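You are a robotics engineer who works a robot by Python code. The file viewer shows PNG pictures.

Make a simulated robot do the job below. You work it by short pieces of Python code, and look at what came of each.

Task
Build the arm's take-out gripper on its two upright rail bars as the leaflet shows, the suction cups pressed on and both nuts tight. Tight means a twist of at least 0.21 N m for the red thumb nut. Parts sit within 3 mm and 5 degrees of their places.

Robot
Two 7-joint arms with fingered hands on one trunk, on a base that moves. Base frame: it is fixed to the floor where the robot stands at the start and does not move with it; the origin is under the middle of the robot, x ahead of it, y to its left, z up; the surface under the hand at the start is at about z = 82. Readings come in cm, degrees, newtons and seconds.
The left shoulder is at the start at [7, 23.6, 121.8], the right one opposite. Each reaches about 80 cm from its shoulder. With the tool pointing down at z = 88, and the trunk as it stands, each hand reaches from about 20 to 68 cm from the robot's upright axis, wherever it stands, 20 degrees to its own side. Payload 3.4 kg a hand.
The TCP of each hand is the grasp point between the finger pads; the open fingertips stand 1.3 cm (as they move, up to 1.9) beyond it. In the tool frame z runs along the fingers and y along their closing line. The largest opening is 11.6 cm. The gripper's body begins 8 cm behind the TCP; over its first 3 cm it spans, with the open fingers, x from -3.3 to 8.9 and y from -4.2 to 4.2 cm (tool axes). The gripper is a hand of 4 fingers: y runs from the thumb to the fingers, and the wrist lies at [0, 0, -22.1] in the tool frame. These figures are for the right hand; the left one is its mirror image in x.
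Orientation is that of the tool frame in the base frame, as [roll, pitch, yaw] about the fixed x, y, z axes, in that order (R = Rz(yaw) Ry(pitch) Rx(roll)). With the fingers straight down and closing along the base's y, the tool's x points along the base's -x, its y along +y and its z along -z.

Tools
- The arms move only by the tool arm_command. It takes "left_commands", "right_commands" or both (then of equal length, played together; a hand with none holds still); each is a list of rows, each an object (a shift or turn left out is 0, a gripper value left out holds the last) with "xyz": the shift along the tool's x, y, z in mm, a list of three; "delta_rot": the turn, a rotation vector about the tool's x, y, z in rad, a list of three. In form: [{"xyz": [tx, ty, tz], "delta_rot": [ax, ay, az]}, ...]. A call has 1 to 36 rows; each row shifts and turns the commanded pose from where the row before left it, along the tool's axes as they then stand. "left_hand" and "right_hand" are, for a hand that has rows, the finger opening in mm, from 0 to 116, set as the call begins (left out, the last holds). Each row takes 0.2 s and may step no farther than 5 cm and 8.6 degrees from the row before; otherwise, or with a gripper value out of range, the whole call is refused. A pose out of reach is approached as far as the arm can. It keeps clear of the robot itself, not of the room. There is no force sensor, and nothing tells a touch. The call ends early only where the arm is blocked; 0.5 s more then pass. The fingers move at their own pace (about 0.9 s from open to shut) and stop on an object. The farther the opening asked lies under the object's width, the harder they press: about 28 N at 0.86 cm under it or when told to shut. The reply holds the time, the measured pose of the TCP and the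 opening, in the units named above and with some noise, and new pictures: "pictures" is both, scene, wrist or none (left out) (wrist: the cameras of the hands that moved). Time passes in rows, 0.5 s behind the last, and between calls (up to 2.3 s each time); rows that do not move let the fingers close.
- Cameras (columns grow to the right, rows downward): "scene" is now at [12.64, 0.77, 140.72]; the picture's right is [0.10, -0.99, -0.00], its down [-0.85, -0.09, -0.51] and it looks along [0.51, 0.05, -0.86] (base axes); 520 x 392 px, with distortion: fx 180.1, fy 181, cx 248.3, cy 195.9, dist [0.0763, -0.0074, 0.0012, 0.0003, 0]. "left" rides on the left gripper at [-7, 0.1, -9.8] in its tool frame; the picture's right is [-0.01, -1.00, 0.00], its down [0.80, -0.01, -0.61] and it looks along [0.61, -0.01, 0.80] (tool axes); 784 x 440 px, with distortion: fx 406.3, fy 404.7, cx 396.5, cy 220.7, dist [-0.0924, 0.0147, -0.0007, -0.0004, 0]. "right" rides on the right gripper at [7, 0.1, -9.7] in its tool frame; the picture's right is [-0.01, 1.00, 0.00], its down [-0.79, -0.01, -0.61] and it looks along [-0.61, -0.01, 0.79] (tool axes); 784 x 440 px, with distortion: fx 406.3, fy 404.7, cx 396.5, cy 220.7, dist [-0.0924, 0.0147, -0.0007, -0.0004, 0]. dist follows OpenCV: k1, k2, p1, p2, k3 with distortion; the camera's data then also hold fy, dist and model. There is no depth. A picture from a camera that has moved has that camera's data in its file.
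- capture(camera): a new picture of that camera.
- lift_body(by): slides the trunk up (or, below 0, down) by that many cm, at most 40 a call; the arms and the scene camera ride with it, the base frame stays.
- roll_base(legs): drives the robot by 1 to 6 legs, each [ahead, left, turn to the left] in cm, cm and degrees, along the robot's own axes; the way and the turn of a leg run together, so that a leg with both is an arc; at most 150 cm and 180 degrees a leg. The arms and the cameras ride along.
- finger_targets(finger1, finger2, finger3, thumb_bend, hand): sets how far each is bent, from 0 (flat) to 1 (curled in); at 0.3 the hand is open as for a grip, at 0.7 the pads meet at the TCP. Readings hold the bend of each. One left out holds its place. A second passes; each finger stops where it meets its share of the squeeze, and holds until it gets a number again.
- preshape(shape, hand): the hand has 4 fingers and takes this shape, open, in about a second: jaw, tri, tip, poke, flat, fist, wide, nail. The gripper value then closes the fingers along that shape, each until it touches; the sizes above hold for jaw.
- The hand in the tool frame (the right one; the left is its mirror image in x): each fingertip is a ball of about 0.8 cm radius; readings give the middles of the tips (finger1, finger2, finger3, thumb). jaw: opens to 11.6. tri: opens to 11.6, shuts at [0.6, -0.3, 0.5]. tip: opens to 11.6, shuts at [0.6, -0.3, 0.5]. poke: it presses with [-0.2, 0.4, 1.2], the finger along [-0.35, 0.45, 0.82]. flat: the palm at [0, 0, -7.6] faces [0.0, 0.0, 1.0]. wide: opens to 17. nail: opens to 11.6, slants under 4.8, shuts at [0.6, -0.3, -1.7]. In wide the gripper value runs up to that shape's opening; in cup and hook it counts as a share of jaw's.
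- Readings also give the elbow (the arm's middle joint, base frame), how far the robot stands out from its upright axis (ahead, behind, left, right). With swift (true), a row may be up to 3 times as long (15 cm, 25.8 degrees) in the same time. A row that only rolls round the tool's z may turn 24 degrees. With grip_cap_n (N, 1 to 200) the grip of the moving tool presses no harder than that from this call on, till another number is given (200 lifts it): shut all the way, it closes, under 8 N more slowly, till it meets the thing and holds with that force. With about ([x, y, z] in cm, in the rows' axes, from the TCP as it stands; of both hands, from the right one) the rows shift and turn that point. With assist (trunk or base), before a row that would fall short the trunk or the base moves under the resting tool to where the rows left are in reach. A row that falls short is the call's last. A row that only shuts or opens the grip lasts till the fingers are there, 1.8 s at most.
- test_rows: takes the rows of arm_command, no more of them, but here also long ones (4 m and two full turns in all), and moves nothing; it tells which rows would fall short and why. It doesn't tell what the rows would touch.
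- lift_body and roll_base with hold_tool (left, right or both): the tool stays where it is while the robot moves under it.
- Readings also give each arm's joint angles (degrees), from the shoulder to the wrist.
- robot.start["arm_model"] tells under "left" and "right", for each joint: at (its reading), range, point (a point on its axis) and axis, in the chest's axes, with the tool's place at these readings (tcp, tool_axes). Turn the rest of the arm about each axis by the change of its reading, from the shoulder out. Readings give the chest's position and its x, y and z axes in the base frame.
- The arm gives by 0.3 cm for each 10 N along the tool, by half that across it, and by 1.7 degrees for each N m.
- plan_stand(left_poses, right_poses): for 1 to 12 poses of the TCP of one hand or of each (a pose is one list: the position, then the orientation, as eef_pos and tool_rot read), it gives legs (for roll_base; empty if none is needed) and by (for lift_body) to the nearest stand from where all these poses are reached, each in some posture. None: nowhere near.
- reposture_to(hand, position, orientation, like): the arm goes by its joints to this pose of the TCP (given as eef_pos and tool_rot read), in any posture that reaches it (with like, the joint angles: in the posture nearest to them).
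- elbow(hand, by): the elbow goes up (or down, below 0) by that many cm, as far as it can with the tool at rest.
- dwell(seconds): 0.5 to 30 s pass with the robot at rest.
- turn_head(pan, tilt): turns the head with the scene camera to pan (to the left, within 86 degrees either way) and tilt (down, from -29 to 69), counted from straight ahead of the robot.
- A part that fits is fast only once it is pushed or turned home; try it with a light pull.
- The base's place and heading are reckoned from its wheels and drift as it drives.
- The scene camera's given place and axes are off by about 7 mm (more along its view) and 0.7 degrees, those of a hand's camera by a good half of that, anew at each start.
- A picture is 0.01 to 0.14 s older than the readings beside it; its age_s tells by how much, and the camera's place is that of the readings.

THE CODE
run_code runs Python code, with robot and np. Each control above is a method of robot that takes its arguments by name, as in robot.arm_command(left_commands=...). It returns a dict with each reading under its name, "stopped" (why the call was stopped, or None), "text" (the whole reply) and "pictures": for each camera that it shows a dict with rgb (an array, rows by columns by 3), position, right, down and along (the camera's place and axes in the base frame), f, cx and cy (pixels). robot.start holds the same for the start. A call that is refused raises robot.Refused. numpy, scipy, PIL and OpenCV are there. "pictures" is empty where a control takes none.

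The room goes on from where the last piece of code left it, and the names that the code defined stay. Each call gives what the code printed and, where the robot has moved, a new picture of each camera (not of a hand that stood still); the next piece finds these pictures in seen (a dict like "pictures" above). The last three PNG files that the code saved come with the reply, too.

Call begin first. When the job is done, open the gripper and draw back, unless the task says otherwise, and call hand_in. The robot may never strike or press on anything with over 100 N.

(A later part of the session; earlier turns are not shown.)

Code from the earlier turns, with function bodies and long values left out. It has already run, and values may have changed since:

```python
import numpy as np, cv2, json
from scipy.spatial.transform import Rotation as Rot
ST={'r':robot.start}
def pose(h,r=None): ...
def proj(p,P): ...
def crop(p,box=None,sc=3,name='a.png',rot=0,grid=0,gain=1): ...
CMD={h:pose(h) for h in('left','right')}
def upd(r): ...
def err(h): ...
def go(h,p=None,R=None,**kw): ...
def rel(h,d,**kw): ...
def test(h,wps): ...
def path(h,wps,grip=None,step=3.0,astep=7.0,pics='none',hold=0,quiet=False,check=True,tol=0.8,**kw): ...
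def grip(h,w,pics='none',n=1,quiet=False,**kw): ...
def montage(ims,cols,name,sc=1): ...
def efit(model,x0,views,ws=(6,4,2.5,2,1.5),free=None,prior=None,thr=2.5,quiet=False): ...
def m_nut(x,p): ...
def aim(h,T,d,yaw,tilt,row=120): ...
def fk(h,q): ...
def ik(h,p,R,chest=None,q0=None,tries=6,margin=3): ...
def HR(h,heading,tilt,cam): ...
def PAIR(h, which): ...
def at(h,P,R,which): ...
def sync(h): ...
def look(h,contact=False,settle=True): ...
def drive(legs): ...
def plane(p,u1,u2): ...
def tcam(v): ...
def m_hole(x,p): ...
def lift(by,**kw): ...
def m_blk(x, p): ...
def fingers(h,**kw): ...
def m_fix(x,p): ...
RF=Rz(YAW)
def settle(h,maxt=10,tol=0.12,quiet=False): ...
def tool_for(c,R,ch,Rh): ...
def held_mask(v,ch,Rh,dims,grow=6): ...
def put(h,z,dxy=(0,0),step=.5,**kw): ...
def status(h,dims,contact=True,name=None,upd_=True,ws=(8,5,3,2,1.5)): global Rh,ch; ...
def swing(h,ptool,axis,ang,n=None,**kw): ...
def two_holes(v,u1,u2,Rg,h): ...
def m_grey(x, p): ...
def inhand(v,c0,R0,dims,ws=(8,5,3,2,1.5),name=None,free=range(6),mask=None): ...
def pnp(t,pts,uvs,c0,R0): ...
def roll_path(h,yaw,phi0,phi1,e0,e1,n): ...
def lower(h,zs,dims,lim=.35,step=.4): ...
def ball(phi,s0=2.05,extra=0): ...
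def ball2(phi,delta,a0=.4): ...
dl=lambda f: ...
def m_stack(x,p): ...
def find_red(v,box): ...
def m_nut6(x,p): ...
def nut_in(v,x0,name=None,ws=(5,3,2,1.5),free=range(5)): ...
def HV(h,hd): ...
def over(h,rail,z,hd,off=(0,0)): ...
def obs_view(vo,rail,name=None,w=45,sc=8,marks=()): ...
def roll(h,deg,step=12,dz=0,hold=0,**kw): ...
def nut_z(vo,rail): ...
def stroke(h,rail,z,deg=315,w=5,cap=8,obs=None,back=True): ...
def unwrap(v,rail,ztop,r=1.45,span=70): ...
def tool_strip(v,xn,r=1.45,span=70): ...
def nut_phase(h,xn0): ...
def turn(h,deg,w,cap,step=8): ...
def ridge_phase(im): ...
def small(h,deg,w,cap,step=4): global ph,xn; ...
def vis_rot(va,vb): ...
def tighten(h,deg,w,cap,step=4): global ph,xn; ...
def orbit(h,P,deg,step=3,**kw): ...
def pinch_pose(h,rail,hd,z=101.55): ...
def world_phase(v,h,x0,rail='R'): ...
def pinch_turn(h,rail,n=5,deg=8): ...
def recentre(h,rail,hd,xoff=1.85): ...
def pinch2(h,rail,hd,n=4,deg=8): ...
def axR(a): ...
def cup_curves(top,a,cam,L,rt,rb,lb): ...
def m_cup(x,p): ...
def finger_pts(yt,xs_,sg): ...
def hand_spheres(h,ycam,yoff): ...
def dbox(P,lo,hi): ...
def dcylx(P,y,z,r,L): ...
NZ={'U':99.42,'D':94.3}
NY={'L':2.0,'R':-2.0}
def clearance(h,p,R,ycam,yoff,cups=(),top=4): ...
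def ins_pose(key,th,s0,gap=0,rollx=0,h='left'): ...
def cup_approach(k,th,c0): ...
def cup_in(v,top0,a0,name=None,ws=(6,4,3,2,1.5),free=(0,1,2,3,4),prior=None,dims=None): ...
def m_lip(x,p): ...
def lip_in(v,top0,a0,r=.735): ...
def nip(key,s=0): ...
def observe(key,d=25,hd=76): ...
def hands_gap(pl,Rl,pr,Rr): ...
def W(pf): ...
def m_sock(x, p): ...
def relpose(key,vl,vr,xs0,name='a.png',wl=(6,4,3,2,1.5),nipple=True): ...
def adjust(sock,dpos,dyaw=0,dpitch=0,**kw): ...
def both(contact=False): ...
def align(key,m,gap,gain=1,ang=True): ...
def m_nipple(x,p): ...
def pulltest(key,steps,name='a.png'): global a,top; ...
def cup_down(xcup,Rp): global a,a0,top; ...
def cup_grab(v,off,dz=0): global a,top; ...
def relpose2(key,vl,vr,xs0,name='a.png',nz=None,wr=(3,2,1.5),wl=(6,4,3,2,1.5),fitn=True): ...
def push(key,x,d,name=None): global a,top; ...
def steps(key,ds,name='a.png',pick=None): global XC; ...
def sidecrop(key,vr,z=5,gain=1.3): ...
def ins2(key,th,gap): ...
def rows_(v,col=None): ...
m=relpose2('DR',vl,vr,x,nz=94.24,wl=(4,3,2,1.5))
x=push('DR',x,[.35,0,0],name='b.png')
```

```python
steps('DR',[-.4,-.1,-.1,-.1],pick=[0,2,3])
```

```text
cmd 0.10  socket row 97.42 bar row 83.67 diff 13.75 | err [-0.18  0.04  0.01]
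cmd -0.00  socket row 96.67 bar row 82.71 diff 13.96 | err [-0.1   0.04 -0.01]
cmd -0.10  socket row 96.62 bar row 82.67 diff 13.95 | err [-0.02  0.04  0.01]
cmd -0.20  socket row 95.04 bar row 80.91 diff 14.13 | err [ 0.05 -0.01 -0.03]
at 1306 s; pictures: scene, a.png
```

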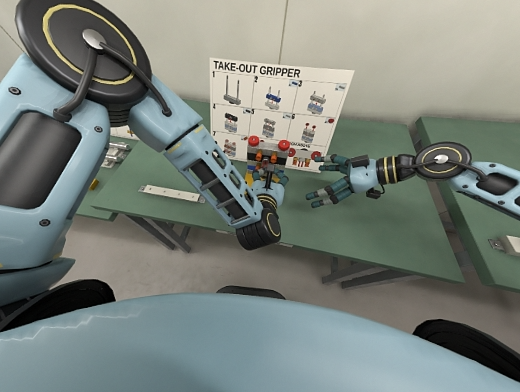

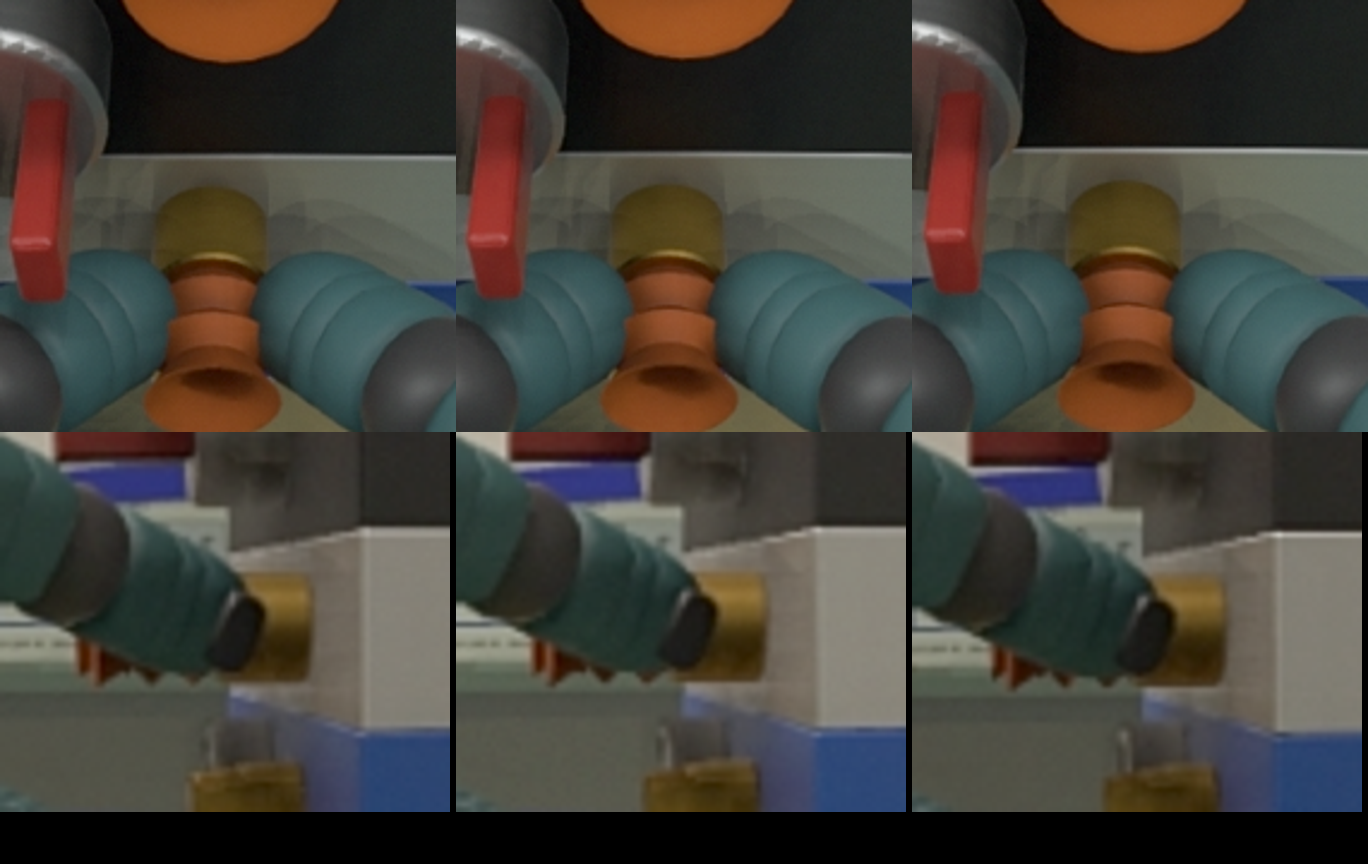

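```python
steps('DR',[.6,-.35],name='b.png')
grip('left',18);settle('left',quiet=True);print(ST['r']['left_fingertips'])
steps('DR',[0])
```

```text
cmd 0.40  socket row 98.38 bar row 84.30 diff 14.08 | err [-0.41 -0.13 -0.01]
cmd 0.05  socket row 97.33 bar row 83.66 diff 13.68 | err [-0.1  -0.1  -0.01]
left w 1.61 bend [0.65, 0.69, 0.68, 0.64] tips [[-1.97, 1.62, 0.38], [1.87, 1.04, 0.4], [1.93, -1.02, 0.48], [-1.89, -1.65, 0.4]] err [-0.02  0.1   0.07] [0.09 0.02 0.06]
[[-1.88, 1.69, 0.41], [1.87, 1.04, 0.4], [1.93, -1.02, 0.48], [-1.89, -1.65, 0.4]]
cmd 0.05  socket row 101.19 bar row 87.13 diff 14.06 | err [-0.05  0.09  0.08]
at 1312 s; pictures: scene, left, b.png, a.png
```

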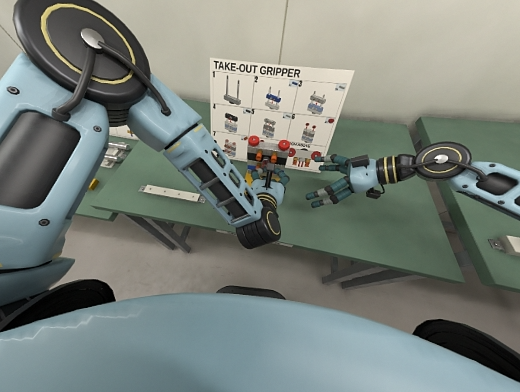

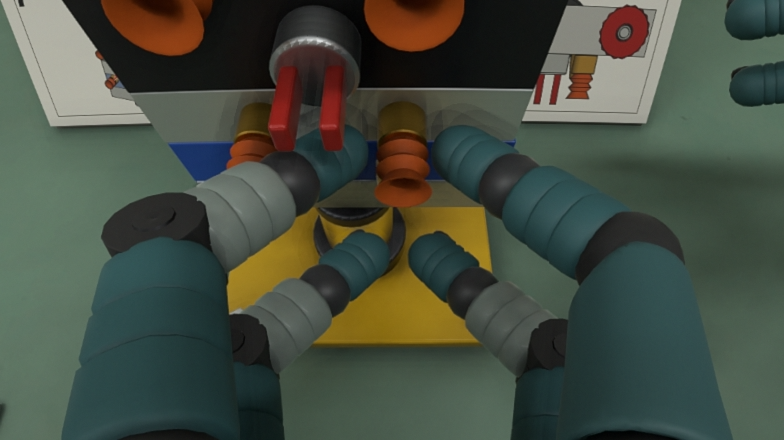

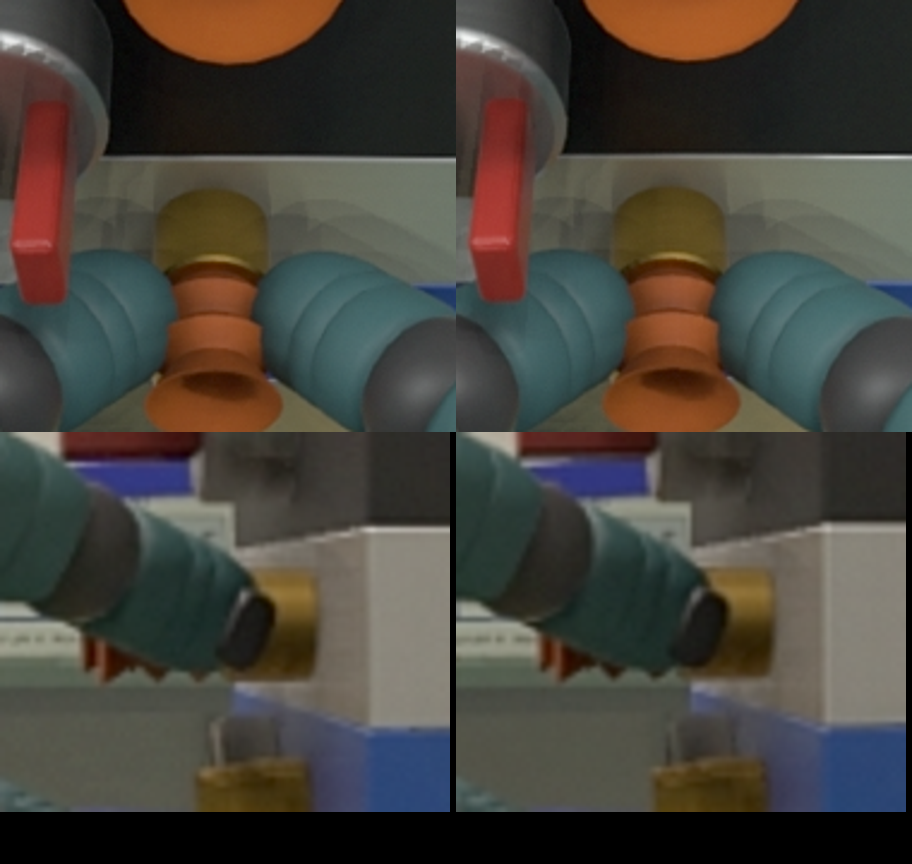

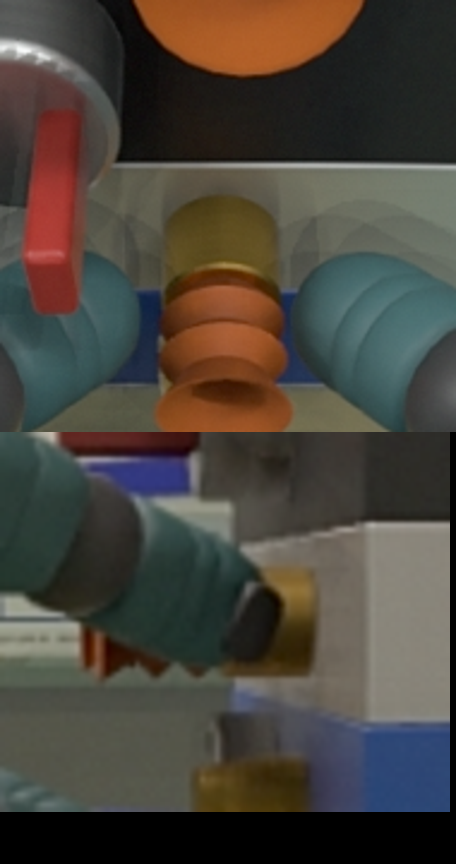

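```python
rel('left',RF@np.array([-.6,-.08,0]),step=.2,quiet=True);print(RF.T@err('left')[0])
rel('left',RF@np.array([-1.4,0,0]),step=.3,quiet=True);print(RF.T@err('left')[0])
v1=look('left')
rel('left',RF@np.array([-3.0,0,0]),step=1,quiet=True)
vl,vr=both()
u=proj(vr,W([-2,-2,96.5]))
montage([crop(v1,(190,0,500,200),2.6,None,gain=1.4),crop(vr,(u[0]-90,u[1]-110,u[0]+60,u[1]+120),4,None,gain=1.4,rot=180)],2,'a.png')
```

```text
[ 0.04  0.14 -0.01]
[-0.01  0.07 -0.  ]
at 1317 s; pictures: scene, left, a.png
```

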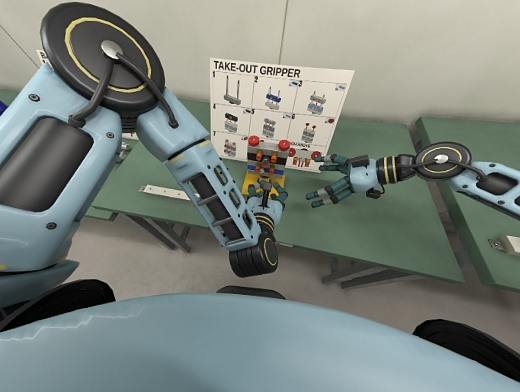

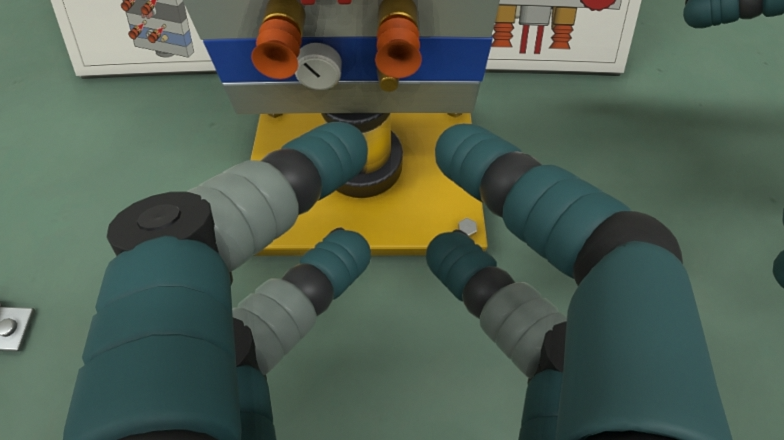

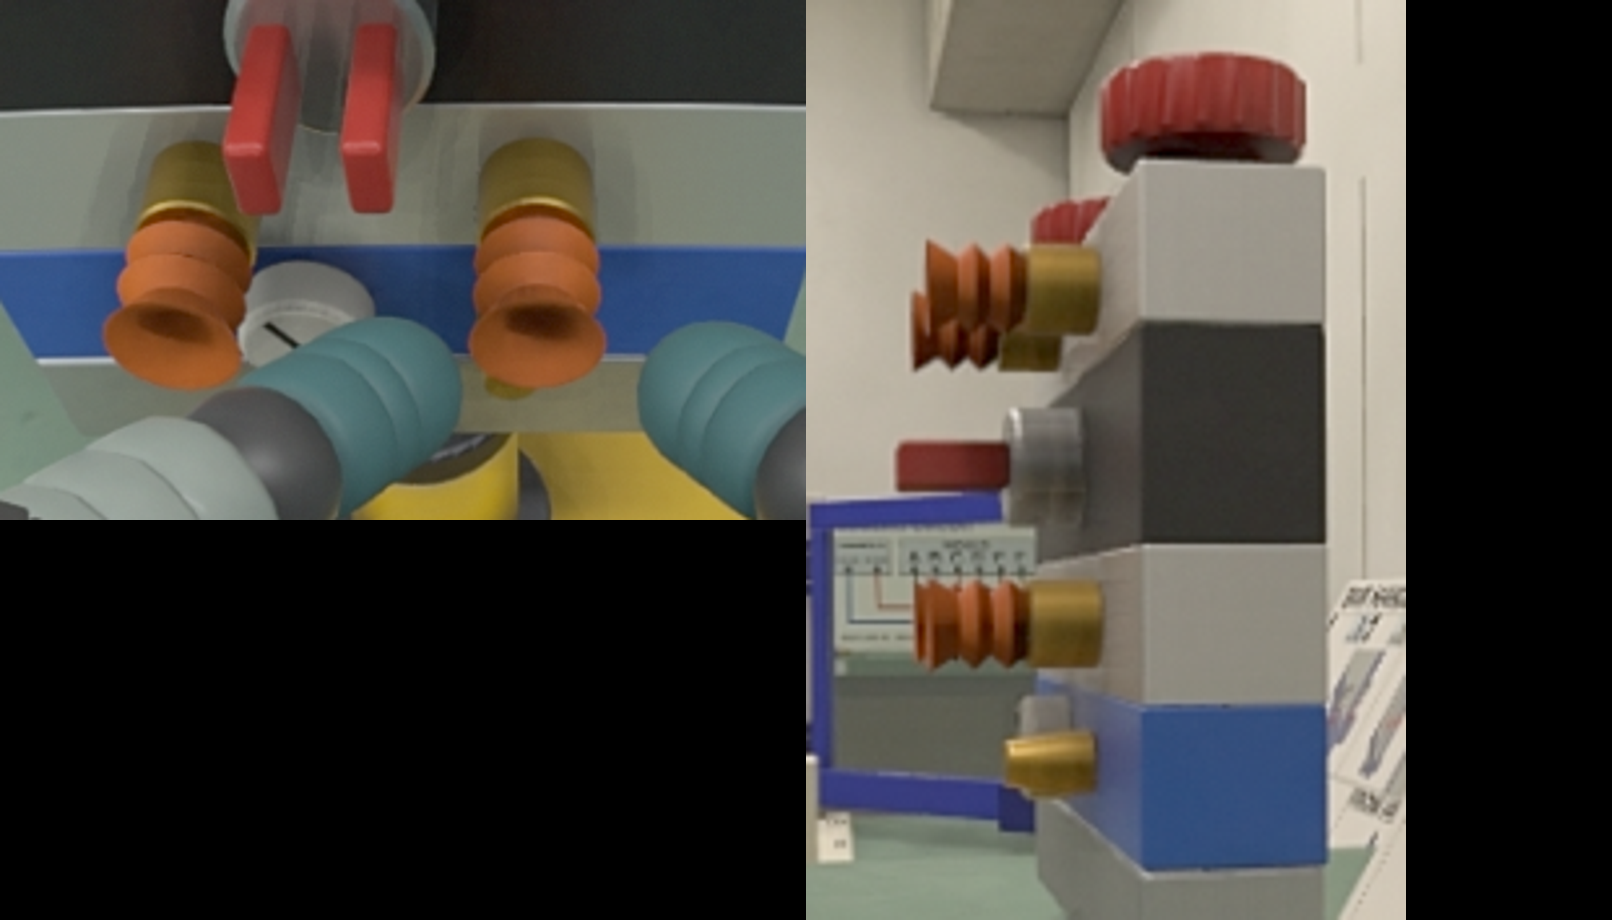

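```python
pr,Rr=observe('UL')
def presspose(key,g,th=35,dz=0): 
    p,R=ins_pose(key,th,3.3,g);return p+[0,0,dz],R
print(test('left',[ins2('DL',25,5.8),presspose('UL',2.5),presspose('UL',-.6)]))
print(clearance('left',*presspose('UL',-.5),.55,.55,cups=('UR','DL','DR')))
path('left',[ins_pose('DL',25,1.5,5.8),presspose('UL',2.5)],quiet=True)
grip('left',0,grip_cap_n=14,quiet=True);settle('left',quiet=True);print(ST['r']['left_fingertips'])
go('right',pr,Rr,quiet=True)
go('left',*presspose('UL',.5),quiet=True,step=.7)
vl,vr=both()
u=proj(vr,nip('UL',2.2))
montage([crop(vl,(280,0,520,200),3,None,gain=1.3),crop(vr,(u[0]-50,u[1]-38,u[0]+50,u[1]+38),8,None,gain=1.3,rot=180)],2,'a.png')
```

```text
every row is in reach
left fingertips at the last pose, as now bent (base frame): [[35.9, 3.1, 99.4], [33.7, 3.3, 96.3], [33.3, -0.1, 96.3], [35.5, -0.3, 99.4]]
[(1.19, 'UL'), (1.32, 'jaws'), (1.52, 'nipper'), (1.61, 'UR')]
[[-1.86, 0.68, 0.52], [1.84, 0.46, 0.41], [1.9, -0.48, 0.45], [-1.89, -0.36, 0.42]]
at 1325 s; pictures: scene, right, left, a.png
```

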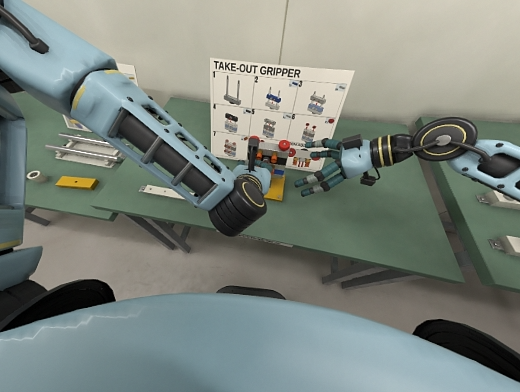

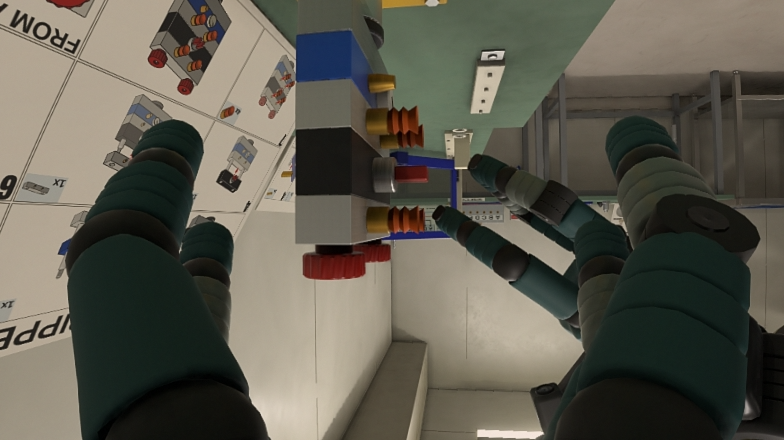

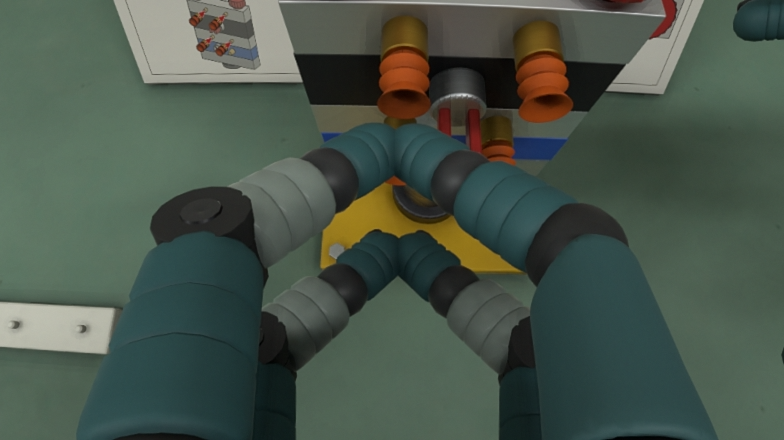

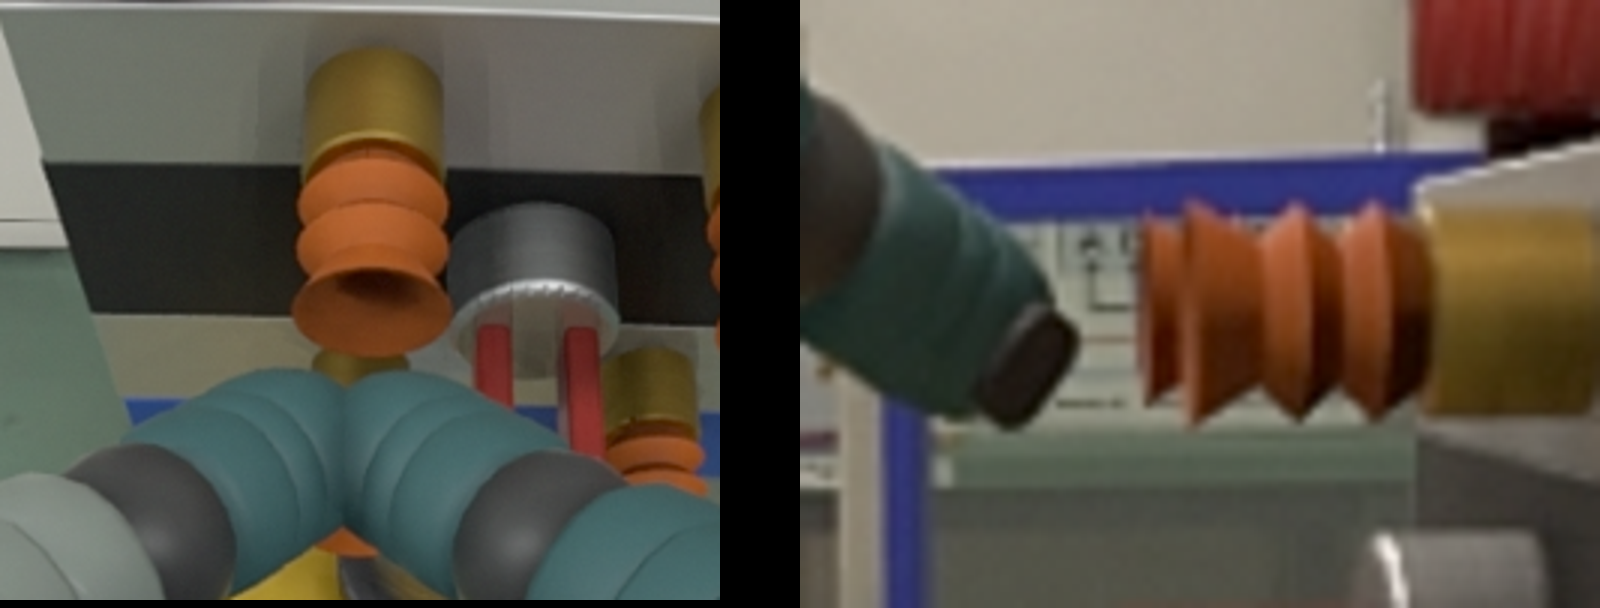

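```python
rel('left',RF@np.array([.2,-.27,0]),step=.2,quiet=True,check=False)
ims=[];ims2=[]
for d in (.3,.25,.2):
    rel('left',RF@np.array([d,0,0]),step=.12,quiet=True,hold=1,check=False)
    vl,vr=both(contact=True);print(RF.T@err('left')[0],ST['r']['left_fingertips'])
    u=proj(vr,nip('UL',2.2))
    ims.append(crop(vl,(300,0,500,180),2.5,None,gain=1.3));ims2.append(crop(vr,(u[0]-50,u[1]-38,u[0]+50,u[1]+38),5,None,gain=1.3,rot=180))
montage(ims+ims2,3,'a.png')
```

```text
[-0.17 -0.01 -0.04] [[-1.86, 0.68, 0.52], [1.83, 0.63, 0.41], [1.91, -0.6, 0.42], [-1.77, -0.33, 0.51]]
[-0.39 -0.01 -0.01] [[-1.94, 0.73, 0.42], [1.87, 0.53, 0.42], [1.95, -0.58, 0.42], [-1.85, -0.39, 0.46]]
[-0.58 -0.01 -0.01] [[-1.94, 0.73, 0.42], [1.87, 0.53, 0.42], [1.95, -0.58, 0.42], [-1.85, -0.39, 0.46]]
at 1331 s; pictures: scene, left, a.png
```

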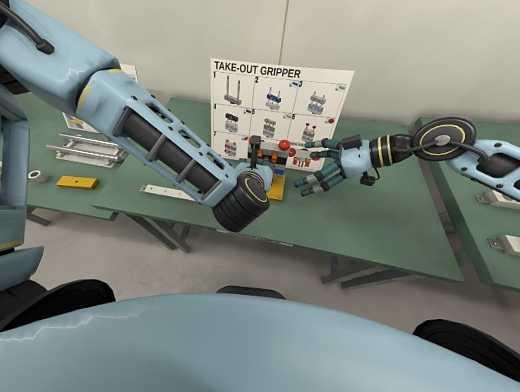

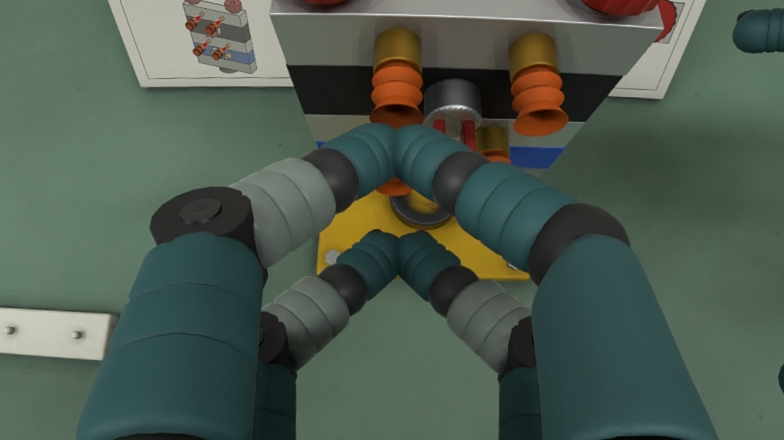

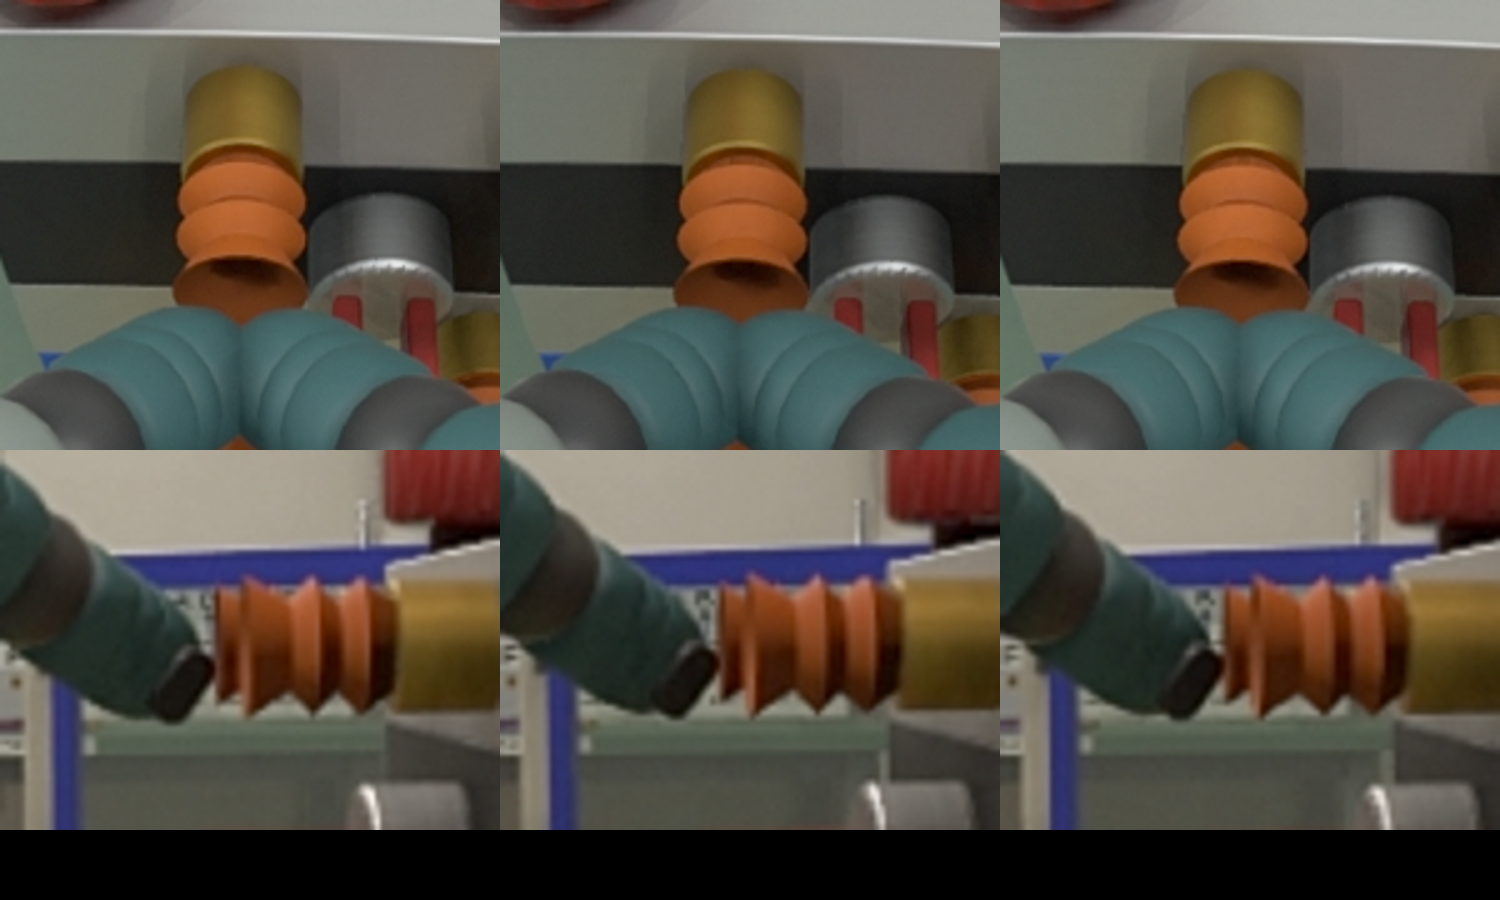

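```python
rel('left',RF@np.array([-1.2,0,0]),step=.3,quiet=True,check=False)
rel('left',RF@np.array([-2.5,0,0]),step=1,quiet=True)
grip('left',70,quiet=True);settle('left',quiet=True)
for tilt in (50,60,70):
  for d in (20,24):
    p,R=aim('left',W([-2,0,96]),d,-6.2,tilt,row=200)
    print(tilt,d,p,clearance('left',p,R,4.3,4.3,cups=('UL','UR','DL','DR'),top=2),test('left',[(p,R)])[:40])
```

```text
50 20 [29.68  0.02 97.  ] [(4.03, 'UL'), (4.04, 'UR')] every row is in reach
left fingertips at
50 24 [25.72  0.43 97.39] [(7.8, 'UL'), (7.82, 'UR')] left hand would fall short: row 3 (row 3
60 20 [29.62  0.02 95.61] [(4.58, 'DL'), (4.59, 'DR')] left hand would fall short: row 3 (row 3
60 24 [25.66  0.43 95.31] [(8.12, 'DL'), (8.13, 'DR')] left hand would fall short: row 3 (row 3
70 20 [29.81  0.   94.24] [(4.29, 'DL'), (4.3, 'DR')] left hand would fall short: row 3 (row 3
70 24 [25.96  0.4  93.24] [(5.85, 'table'), (7.84, 'DL')] left hand would fall short: row 1, 2, 3
at 1336 s; pictures: scene, left
```

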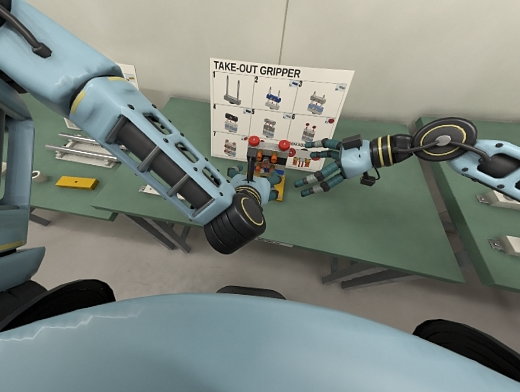

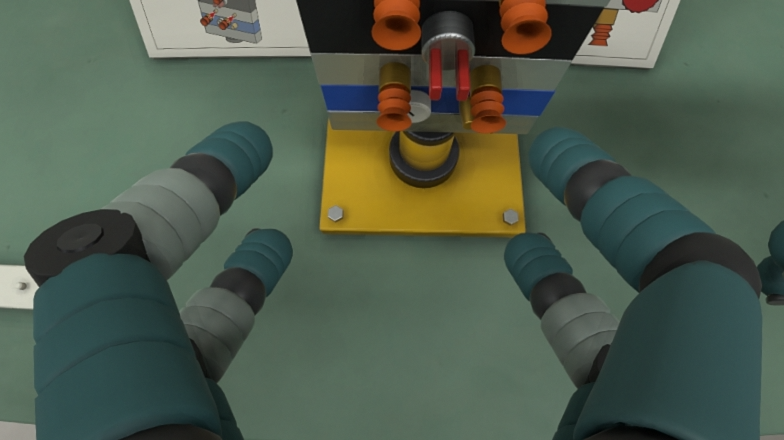

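```python
path('left',[ins_pose('UL',39,1.6,7.0),([29,13,102],HR('left',20,45,'far')),([30,22,101],HR('left',-96,40,'near')),([30,30,102],HR('left',-100,20,'near'))],quiet=True)
for hd,d,tilt in ((50,26,48),(30,26,45),(10,24,42),(-6,24,40)):
    p,R=aim('right',W([-2,0,96]),d,hd,tilt,row=220)
    print(hd,p,clearance('right',p,R,6.6,6.6,cups=('UL','UR','DL','DR'),top=2),hands_gap(*CMD['left'],p,R),test('right',[(p,R)])[:60])
```

```text
Traceback (most recent call last):
  File "code176", line 1, in <module>
    path('left',[ins_pose('UL',39,1.6,7.0),([29,13,102],HR('left',20,45,'far')),([30,22,101],HR('left',-96,40,'near')),([30,30,102],HR('left',-100,20,'near'))],quiet=True)
    ~~~~^^^^^^^^^^^^^^^^^^^^^^^^^^^^^^^^^^^^^^^^^^^^^^^^^^^^^^^^^^^^^^^^^^^^^^^^^^^^^^^^^^^^^^^^^^^^^^^^^^^^^^^^^^^^^^^^^^^^^^^^^^^^^^^^^^^^^^^^^^^^^^^^^^^^^^^^^^^^^^^^^^^
  File "code9", line 9, in path
    if 'every row is in reach' not in t: raise Short('not moved: '+t)
                                         ^^^^^^^^^^^^^^^^^^^^^^^^^^^^
Short: not moved: left hand would fall short: row 2 (row 2: joint 4 at its end (1 is at the shoulder); short by 6.8 cm and 15.0 degrees; another posture of the arm reaches the last pose; with assist the robot looks for a place from which the rows are in reach)
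left fingertips at the last pose, as now bent (base frame): [[26.0, 32.3, 100.9], [25.4, 28.8, 102.2], [33.8, 27.3, 102.2], [34.5, 30.7, 100.9]]
at 1336 s; pictures: scene
```

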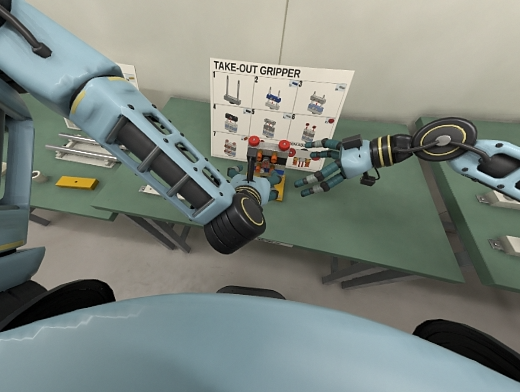

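```python
w2=[ins_pose('UL',39,1.6,6.0),([30,12,101],HR('left',20,45,'far')),([31,20,98],HR('left',-96,40,'near')),([32,30,101],HR('left',-100,25,'near'))]
t=test('left',w2);print(t[:200])
# room of the open hand along the first legs
from scipy.spatial.transform import Slerp
pp=[CMD['left']]+[(np.array(p,float),R) for p,R in w2]
for (p0,R0),(p1,R1) in zip(pp[:-1],pp[1:]):
    S=Slerp([0,1],Rot.from_matrix([R0,R1]))
    print(min(clearance('left',p0+(p1-p0)*s,S(s).as_matrix(),4.3,4.3,cups=('UL','UR','DL','DR'),top=1)[0] for s in np.linspace(0,1,11)))
```

```text
every row is in reach
left fingertips at the last pose, as now bent (base frame): [[28.0, 32.2, 99.7], [27.4, 28.8, 101.3], [35.8, 27.4, 101.3], [36.5, 30.6, 99.8]]
(3.09, 'UR')
(3.39, 'UL')
(6.04, 'nuts')
(12.89, 'stack')
at 1336 s; pictures: scene
```

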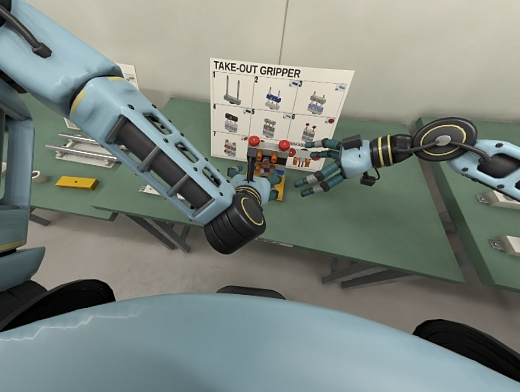

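```python
path('left',w2,quiet=True)
V={}
for hd,d,tilt in ((50,25,48),(30,25,45),(10,24,42),(-6,23,40)):
    p,R=aim('right',W([-2,0,96]),d,hd,tilt,row=220);V[hd]=(p,R)
    print(hd,p,clearance('right',p,R,6.6,6.6,cups=('UL','UR','DL','DR'),top=2),hands_gap(*CMD['left'],p,R),test('right',[(p,R)])[:60])
```

```text
50 [ 29.13 -10.78  96.78] [(6.96, 'stack'), (7.39, 'nuts')] 32.6 right hand would fall short: row 1 (row 1: joint 4 at its en
30 [26.29 -7.27 97.46] [(7.96, 'stack'), (8.08, 'nuts')] 28.2 right hand would fall short: row 1 (row 1: joint 4 at its en
10 [25.82 -2.86 97.95] [(8.04, 'UR'), (8.53, 'nuts')] 23.3 right hand would fall short: row 1, 2 (row 1: joint 4 at its
-6 [26.76  0.33 98.14] [(7.37, 'UR'), (7.41, 'UL')] 20.1 right hand would fall short: row 1, 2 (row 1: joint 4 at its
at 1342 s; pictures: scene, left
```

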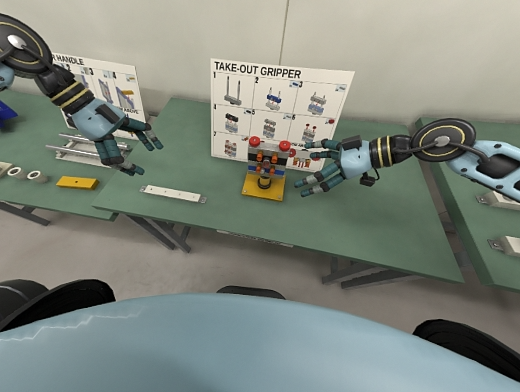

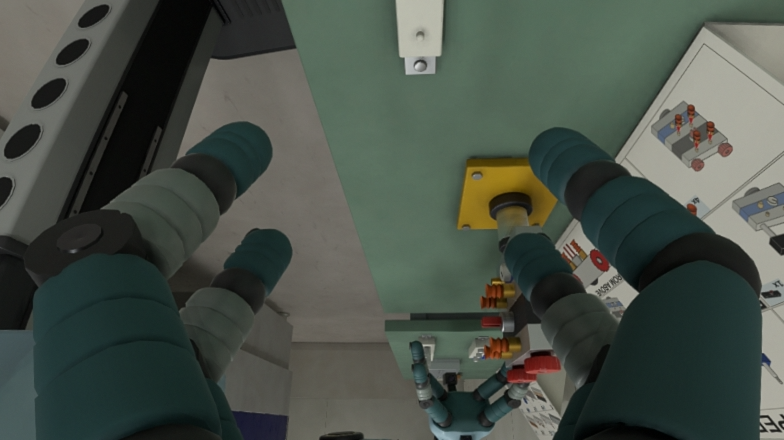

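```python
pl,Rl=aim('left',W([-1.5,2,97]),24,-88,52.5,row=220)
print(pl,clearance('left',pl,Rl,4.3,4.3,cups=('UL','UR','DL','DR'),top=2),test('left',[(pl,Rl)])[:60])
go('left',pl,Rl,quiet=True)
pr,Rr=aim('right',W([-1.5,-2,97]),26,76,52.5,row=220);go('right',pr,Rr,quiet=True)
vl=look('left');vr=look('right')
ims=[]
for v_ in (vl,vr):
    u=proj(v_,W([-1,0,96]));ims.append(crop(v_,(u[0]-85,u[1]-125,u[0]+85,u[1]+125),4,None,gain=1.35,rot=180))
montage(ims,2,'a.png')
for k in ('UL','UR','DL','DR'):
    x0=np.array([-1.32,NY[k[1]],NZ[k[0]]-.02,0,0,.67,.735,2.5]);v_=vl if k[1]=='L' else vr
    print(k,efit(m_sock,x0,[v_],ws=(4,3,2,1.5),free=(0,2,4),quiet=True,prior=[.3,.3,.3,5,5,1,1,1]))
```

```text
[37.79 13.06 96.69] [(6.54, 'stack'), (7.08, 'nuts')] every row is in reach
left fingertips at the last pose, as n
UL [-1.3   2.   99.44  0.   -2.12  0.67  0.73  2.5 ]
UR [-1.3  -2.   99.36  0.    0.69  0.67  0.73  2.5 ]
DL [-1.26  2.   94.22  0.    3.4   0.67  0.73  2.5 ]
DR [-1.3  -2.   94.21  0.    0.92  0.67  0.73  2.5 ]
at 1347 s; pictures: scene, right, left, a.png
```

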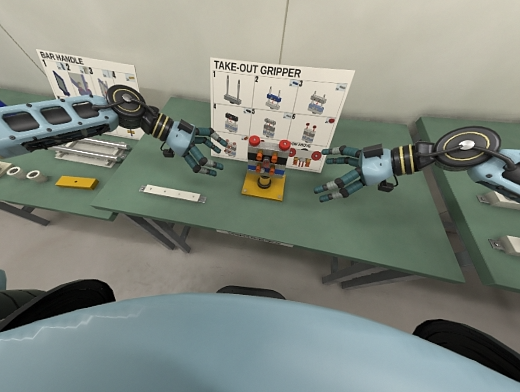

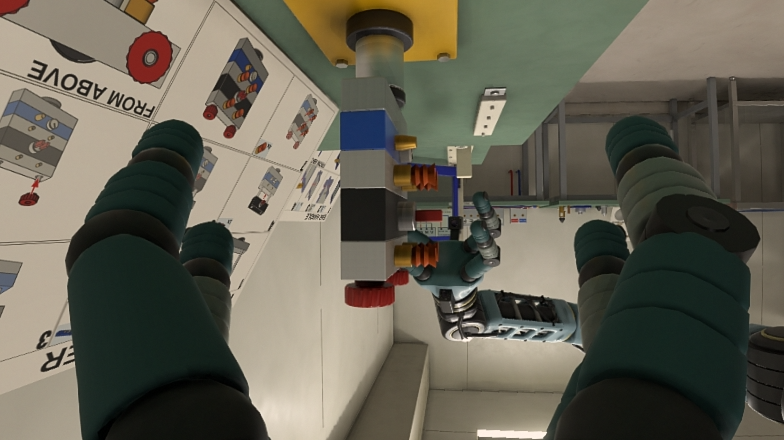

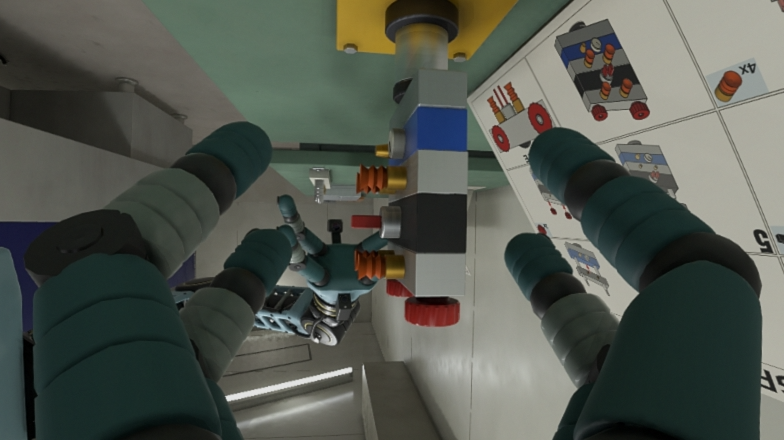

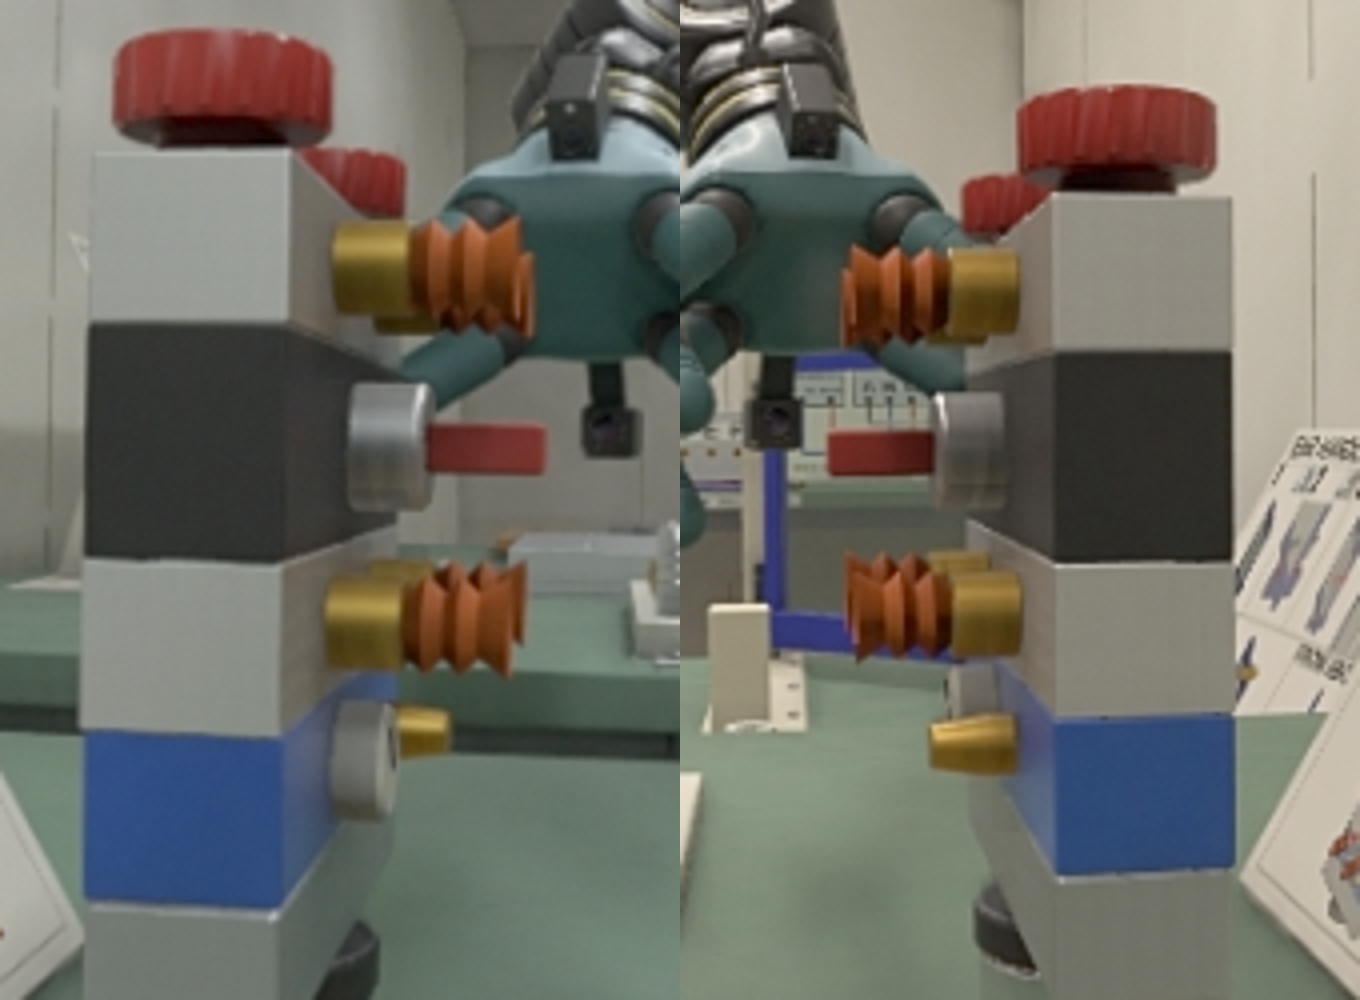

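```python
go('left',[31,32,103],HR('left',-100,25,'near'),grip=100,quiet=True)
p,R=CMD['right'];t=test('right',[(p+[-2,-14,6],R)]);print(t[:80])
if 'every row' in t: go('right',p+[-2,-14,6],R,quiet=True)
r=upd(robot.dwell(seconds=3))
vs=robot.capture(camera='scene')['pictures']['scene'];vr=look('right')
print(pose('left')[0],pose('right')[0],r['left_grip_width'],r['right_grip_width'])
s0=robot.start['pictures']['scene']
u=proj(vr,W([-1,0,96]))
montage([crop(vs,(200,50,370,215),4.5,None,gain=1.1),crop(vr,(u[0]-70,u[1]-85,u[0]+70,u[1]+85),4.5,None,gain=1.35,rot=180)],2,'a.png')
from PIL import Image
Image.fromarray(s0['rgb']).resize((1040,784),Image.LANCZOS).save('b.png')
```

```text
every row is in reach
right fingertips at the last pose, as now bent (base frame
[ 31.04  32.01 103.18] [ 32.49 -30.56 102.65] 10.01 11.49
at 1354 s; pictures: scene, right, left, a.png, b.png
```

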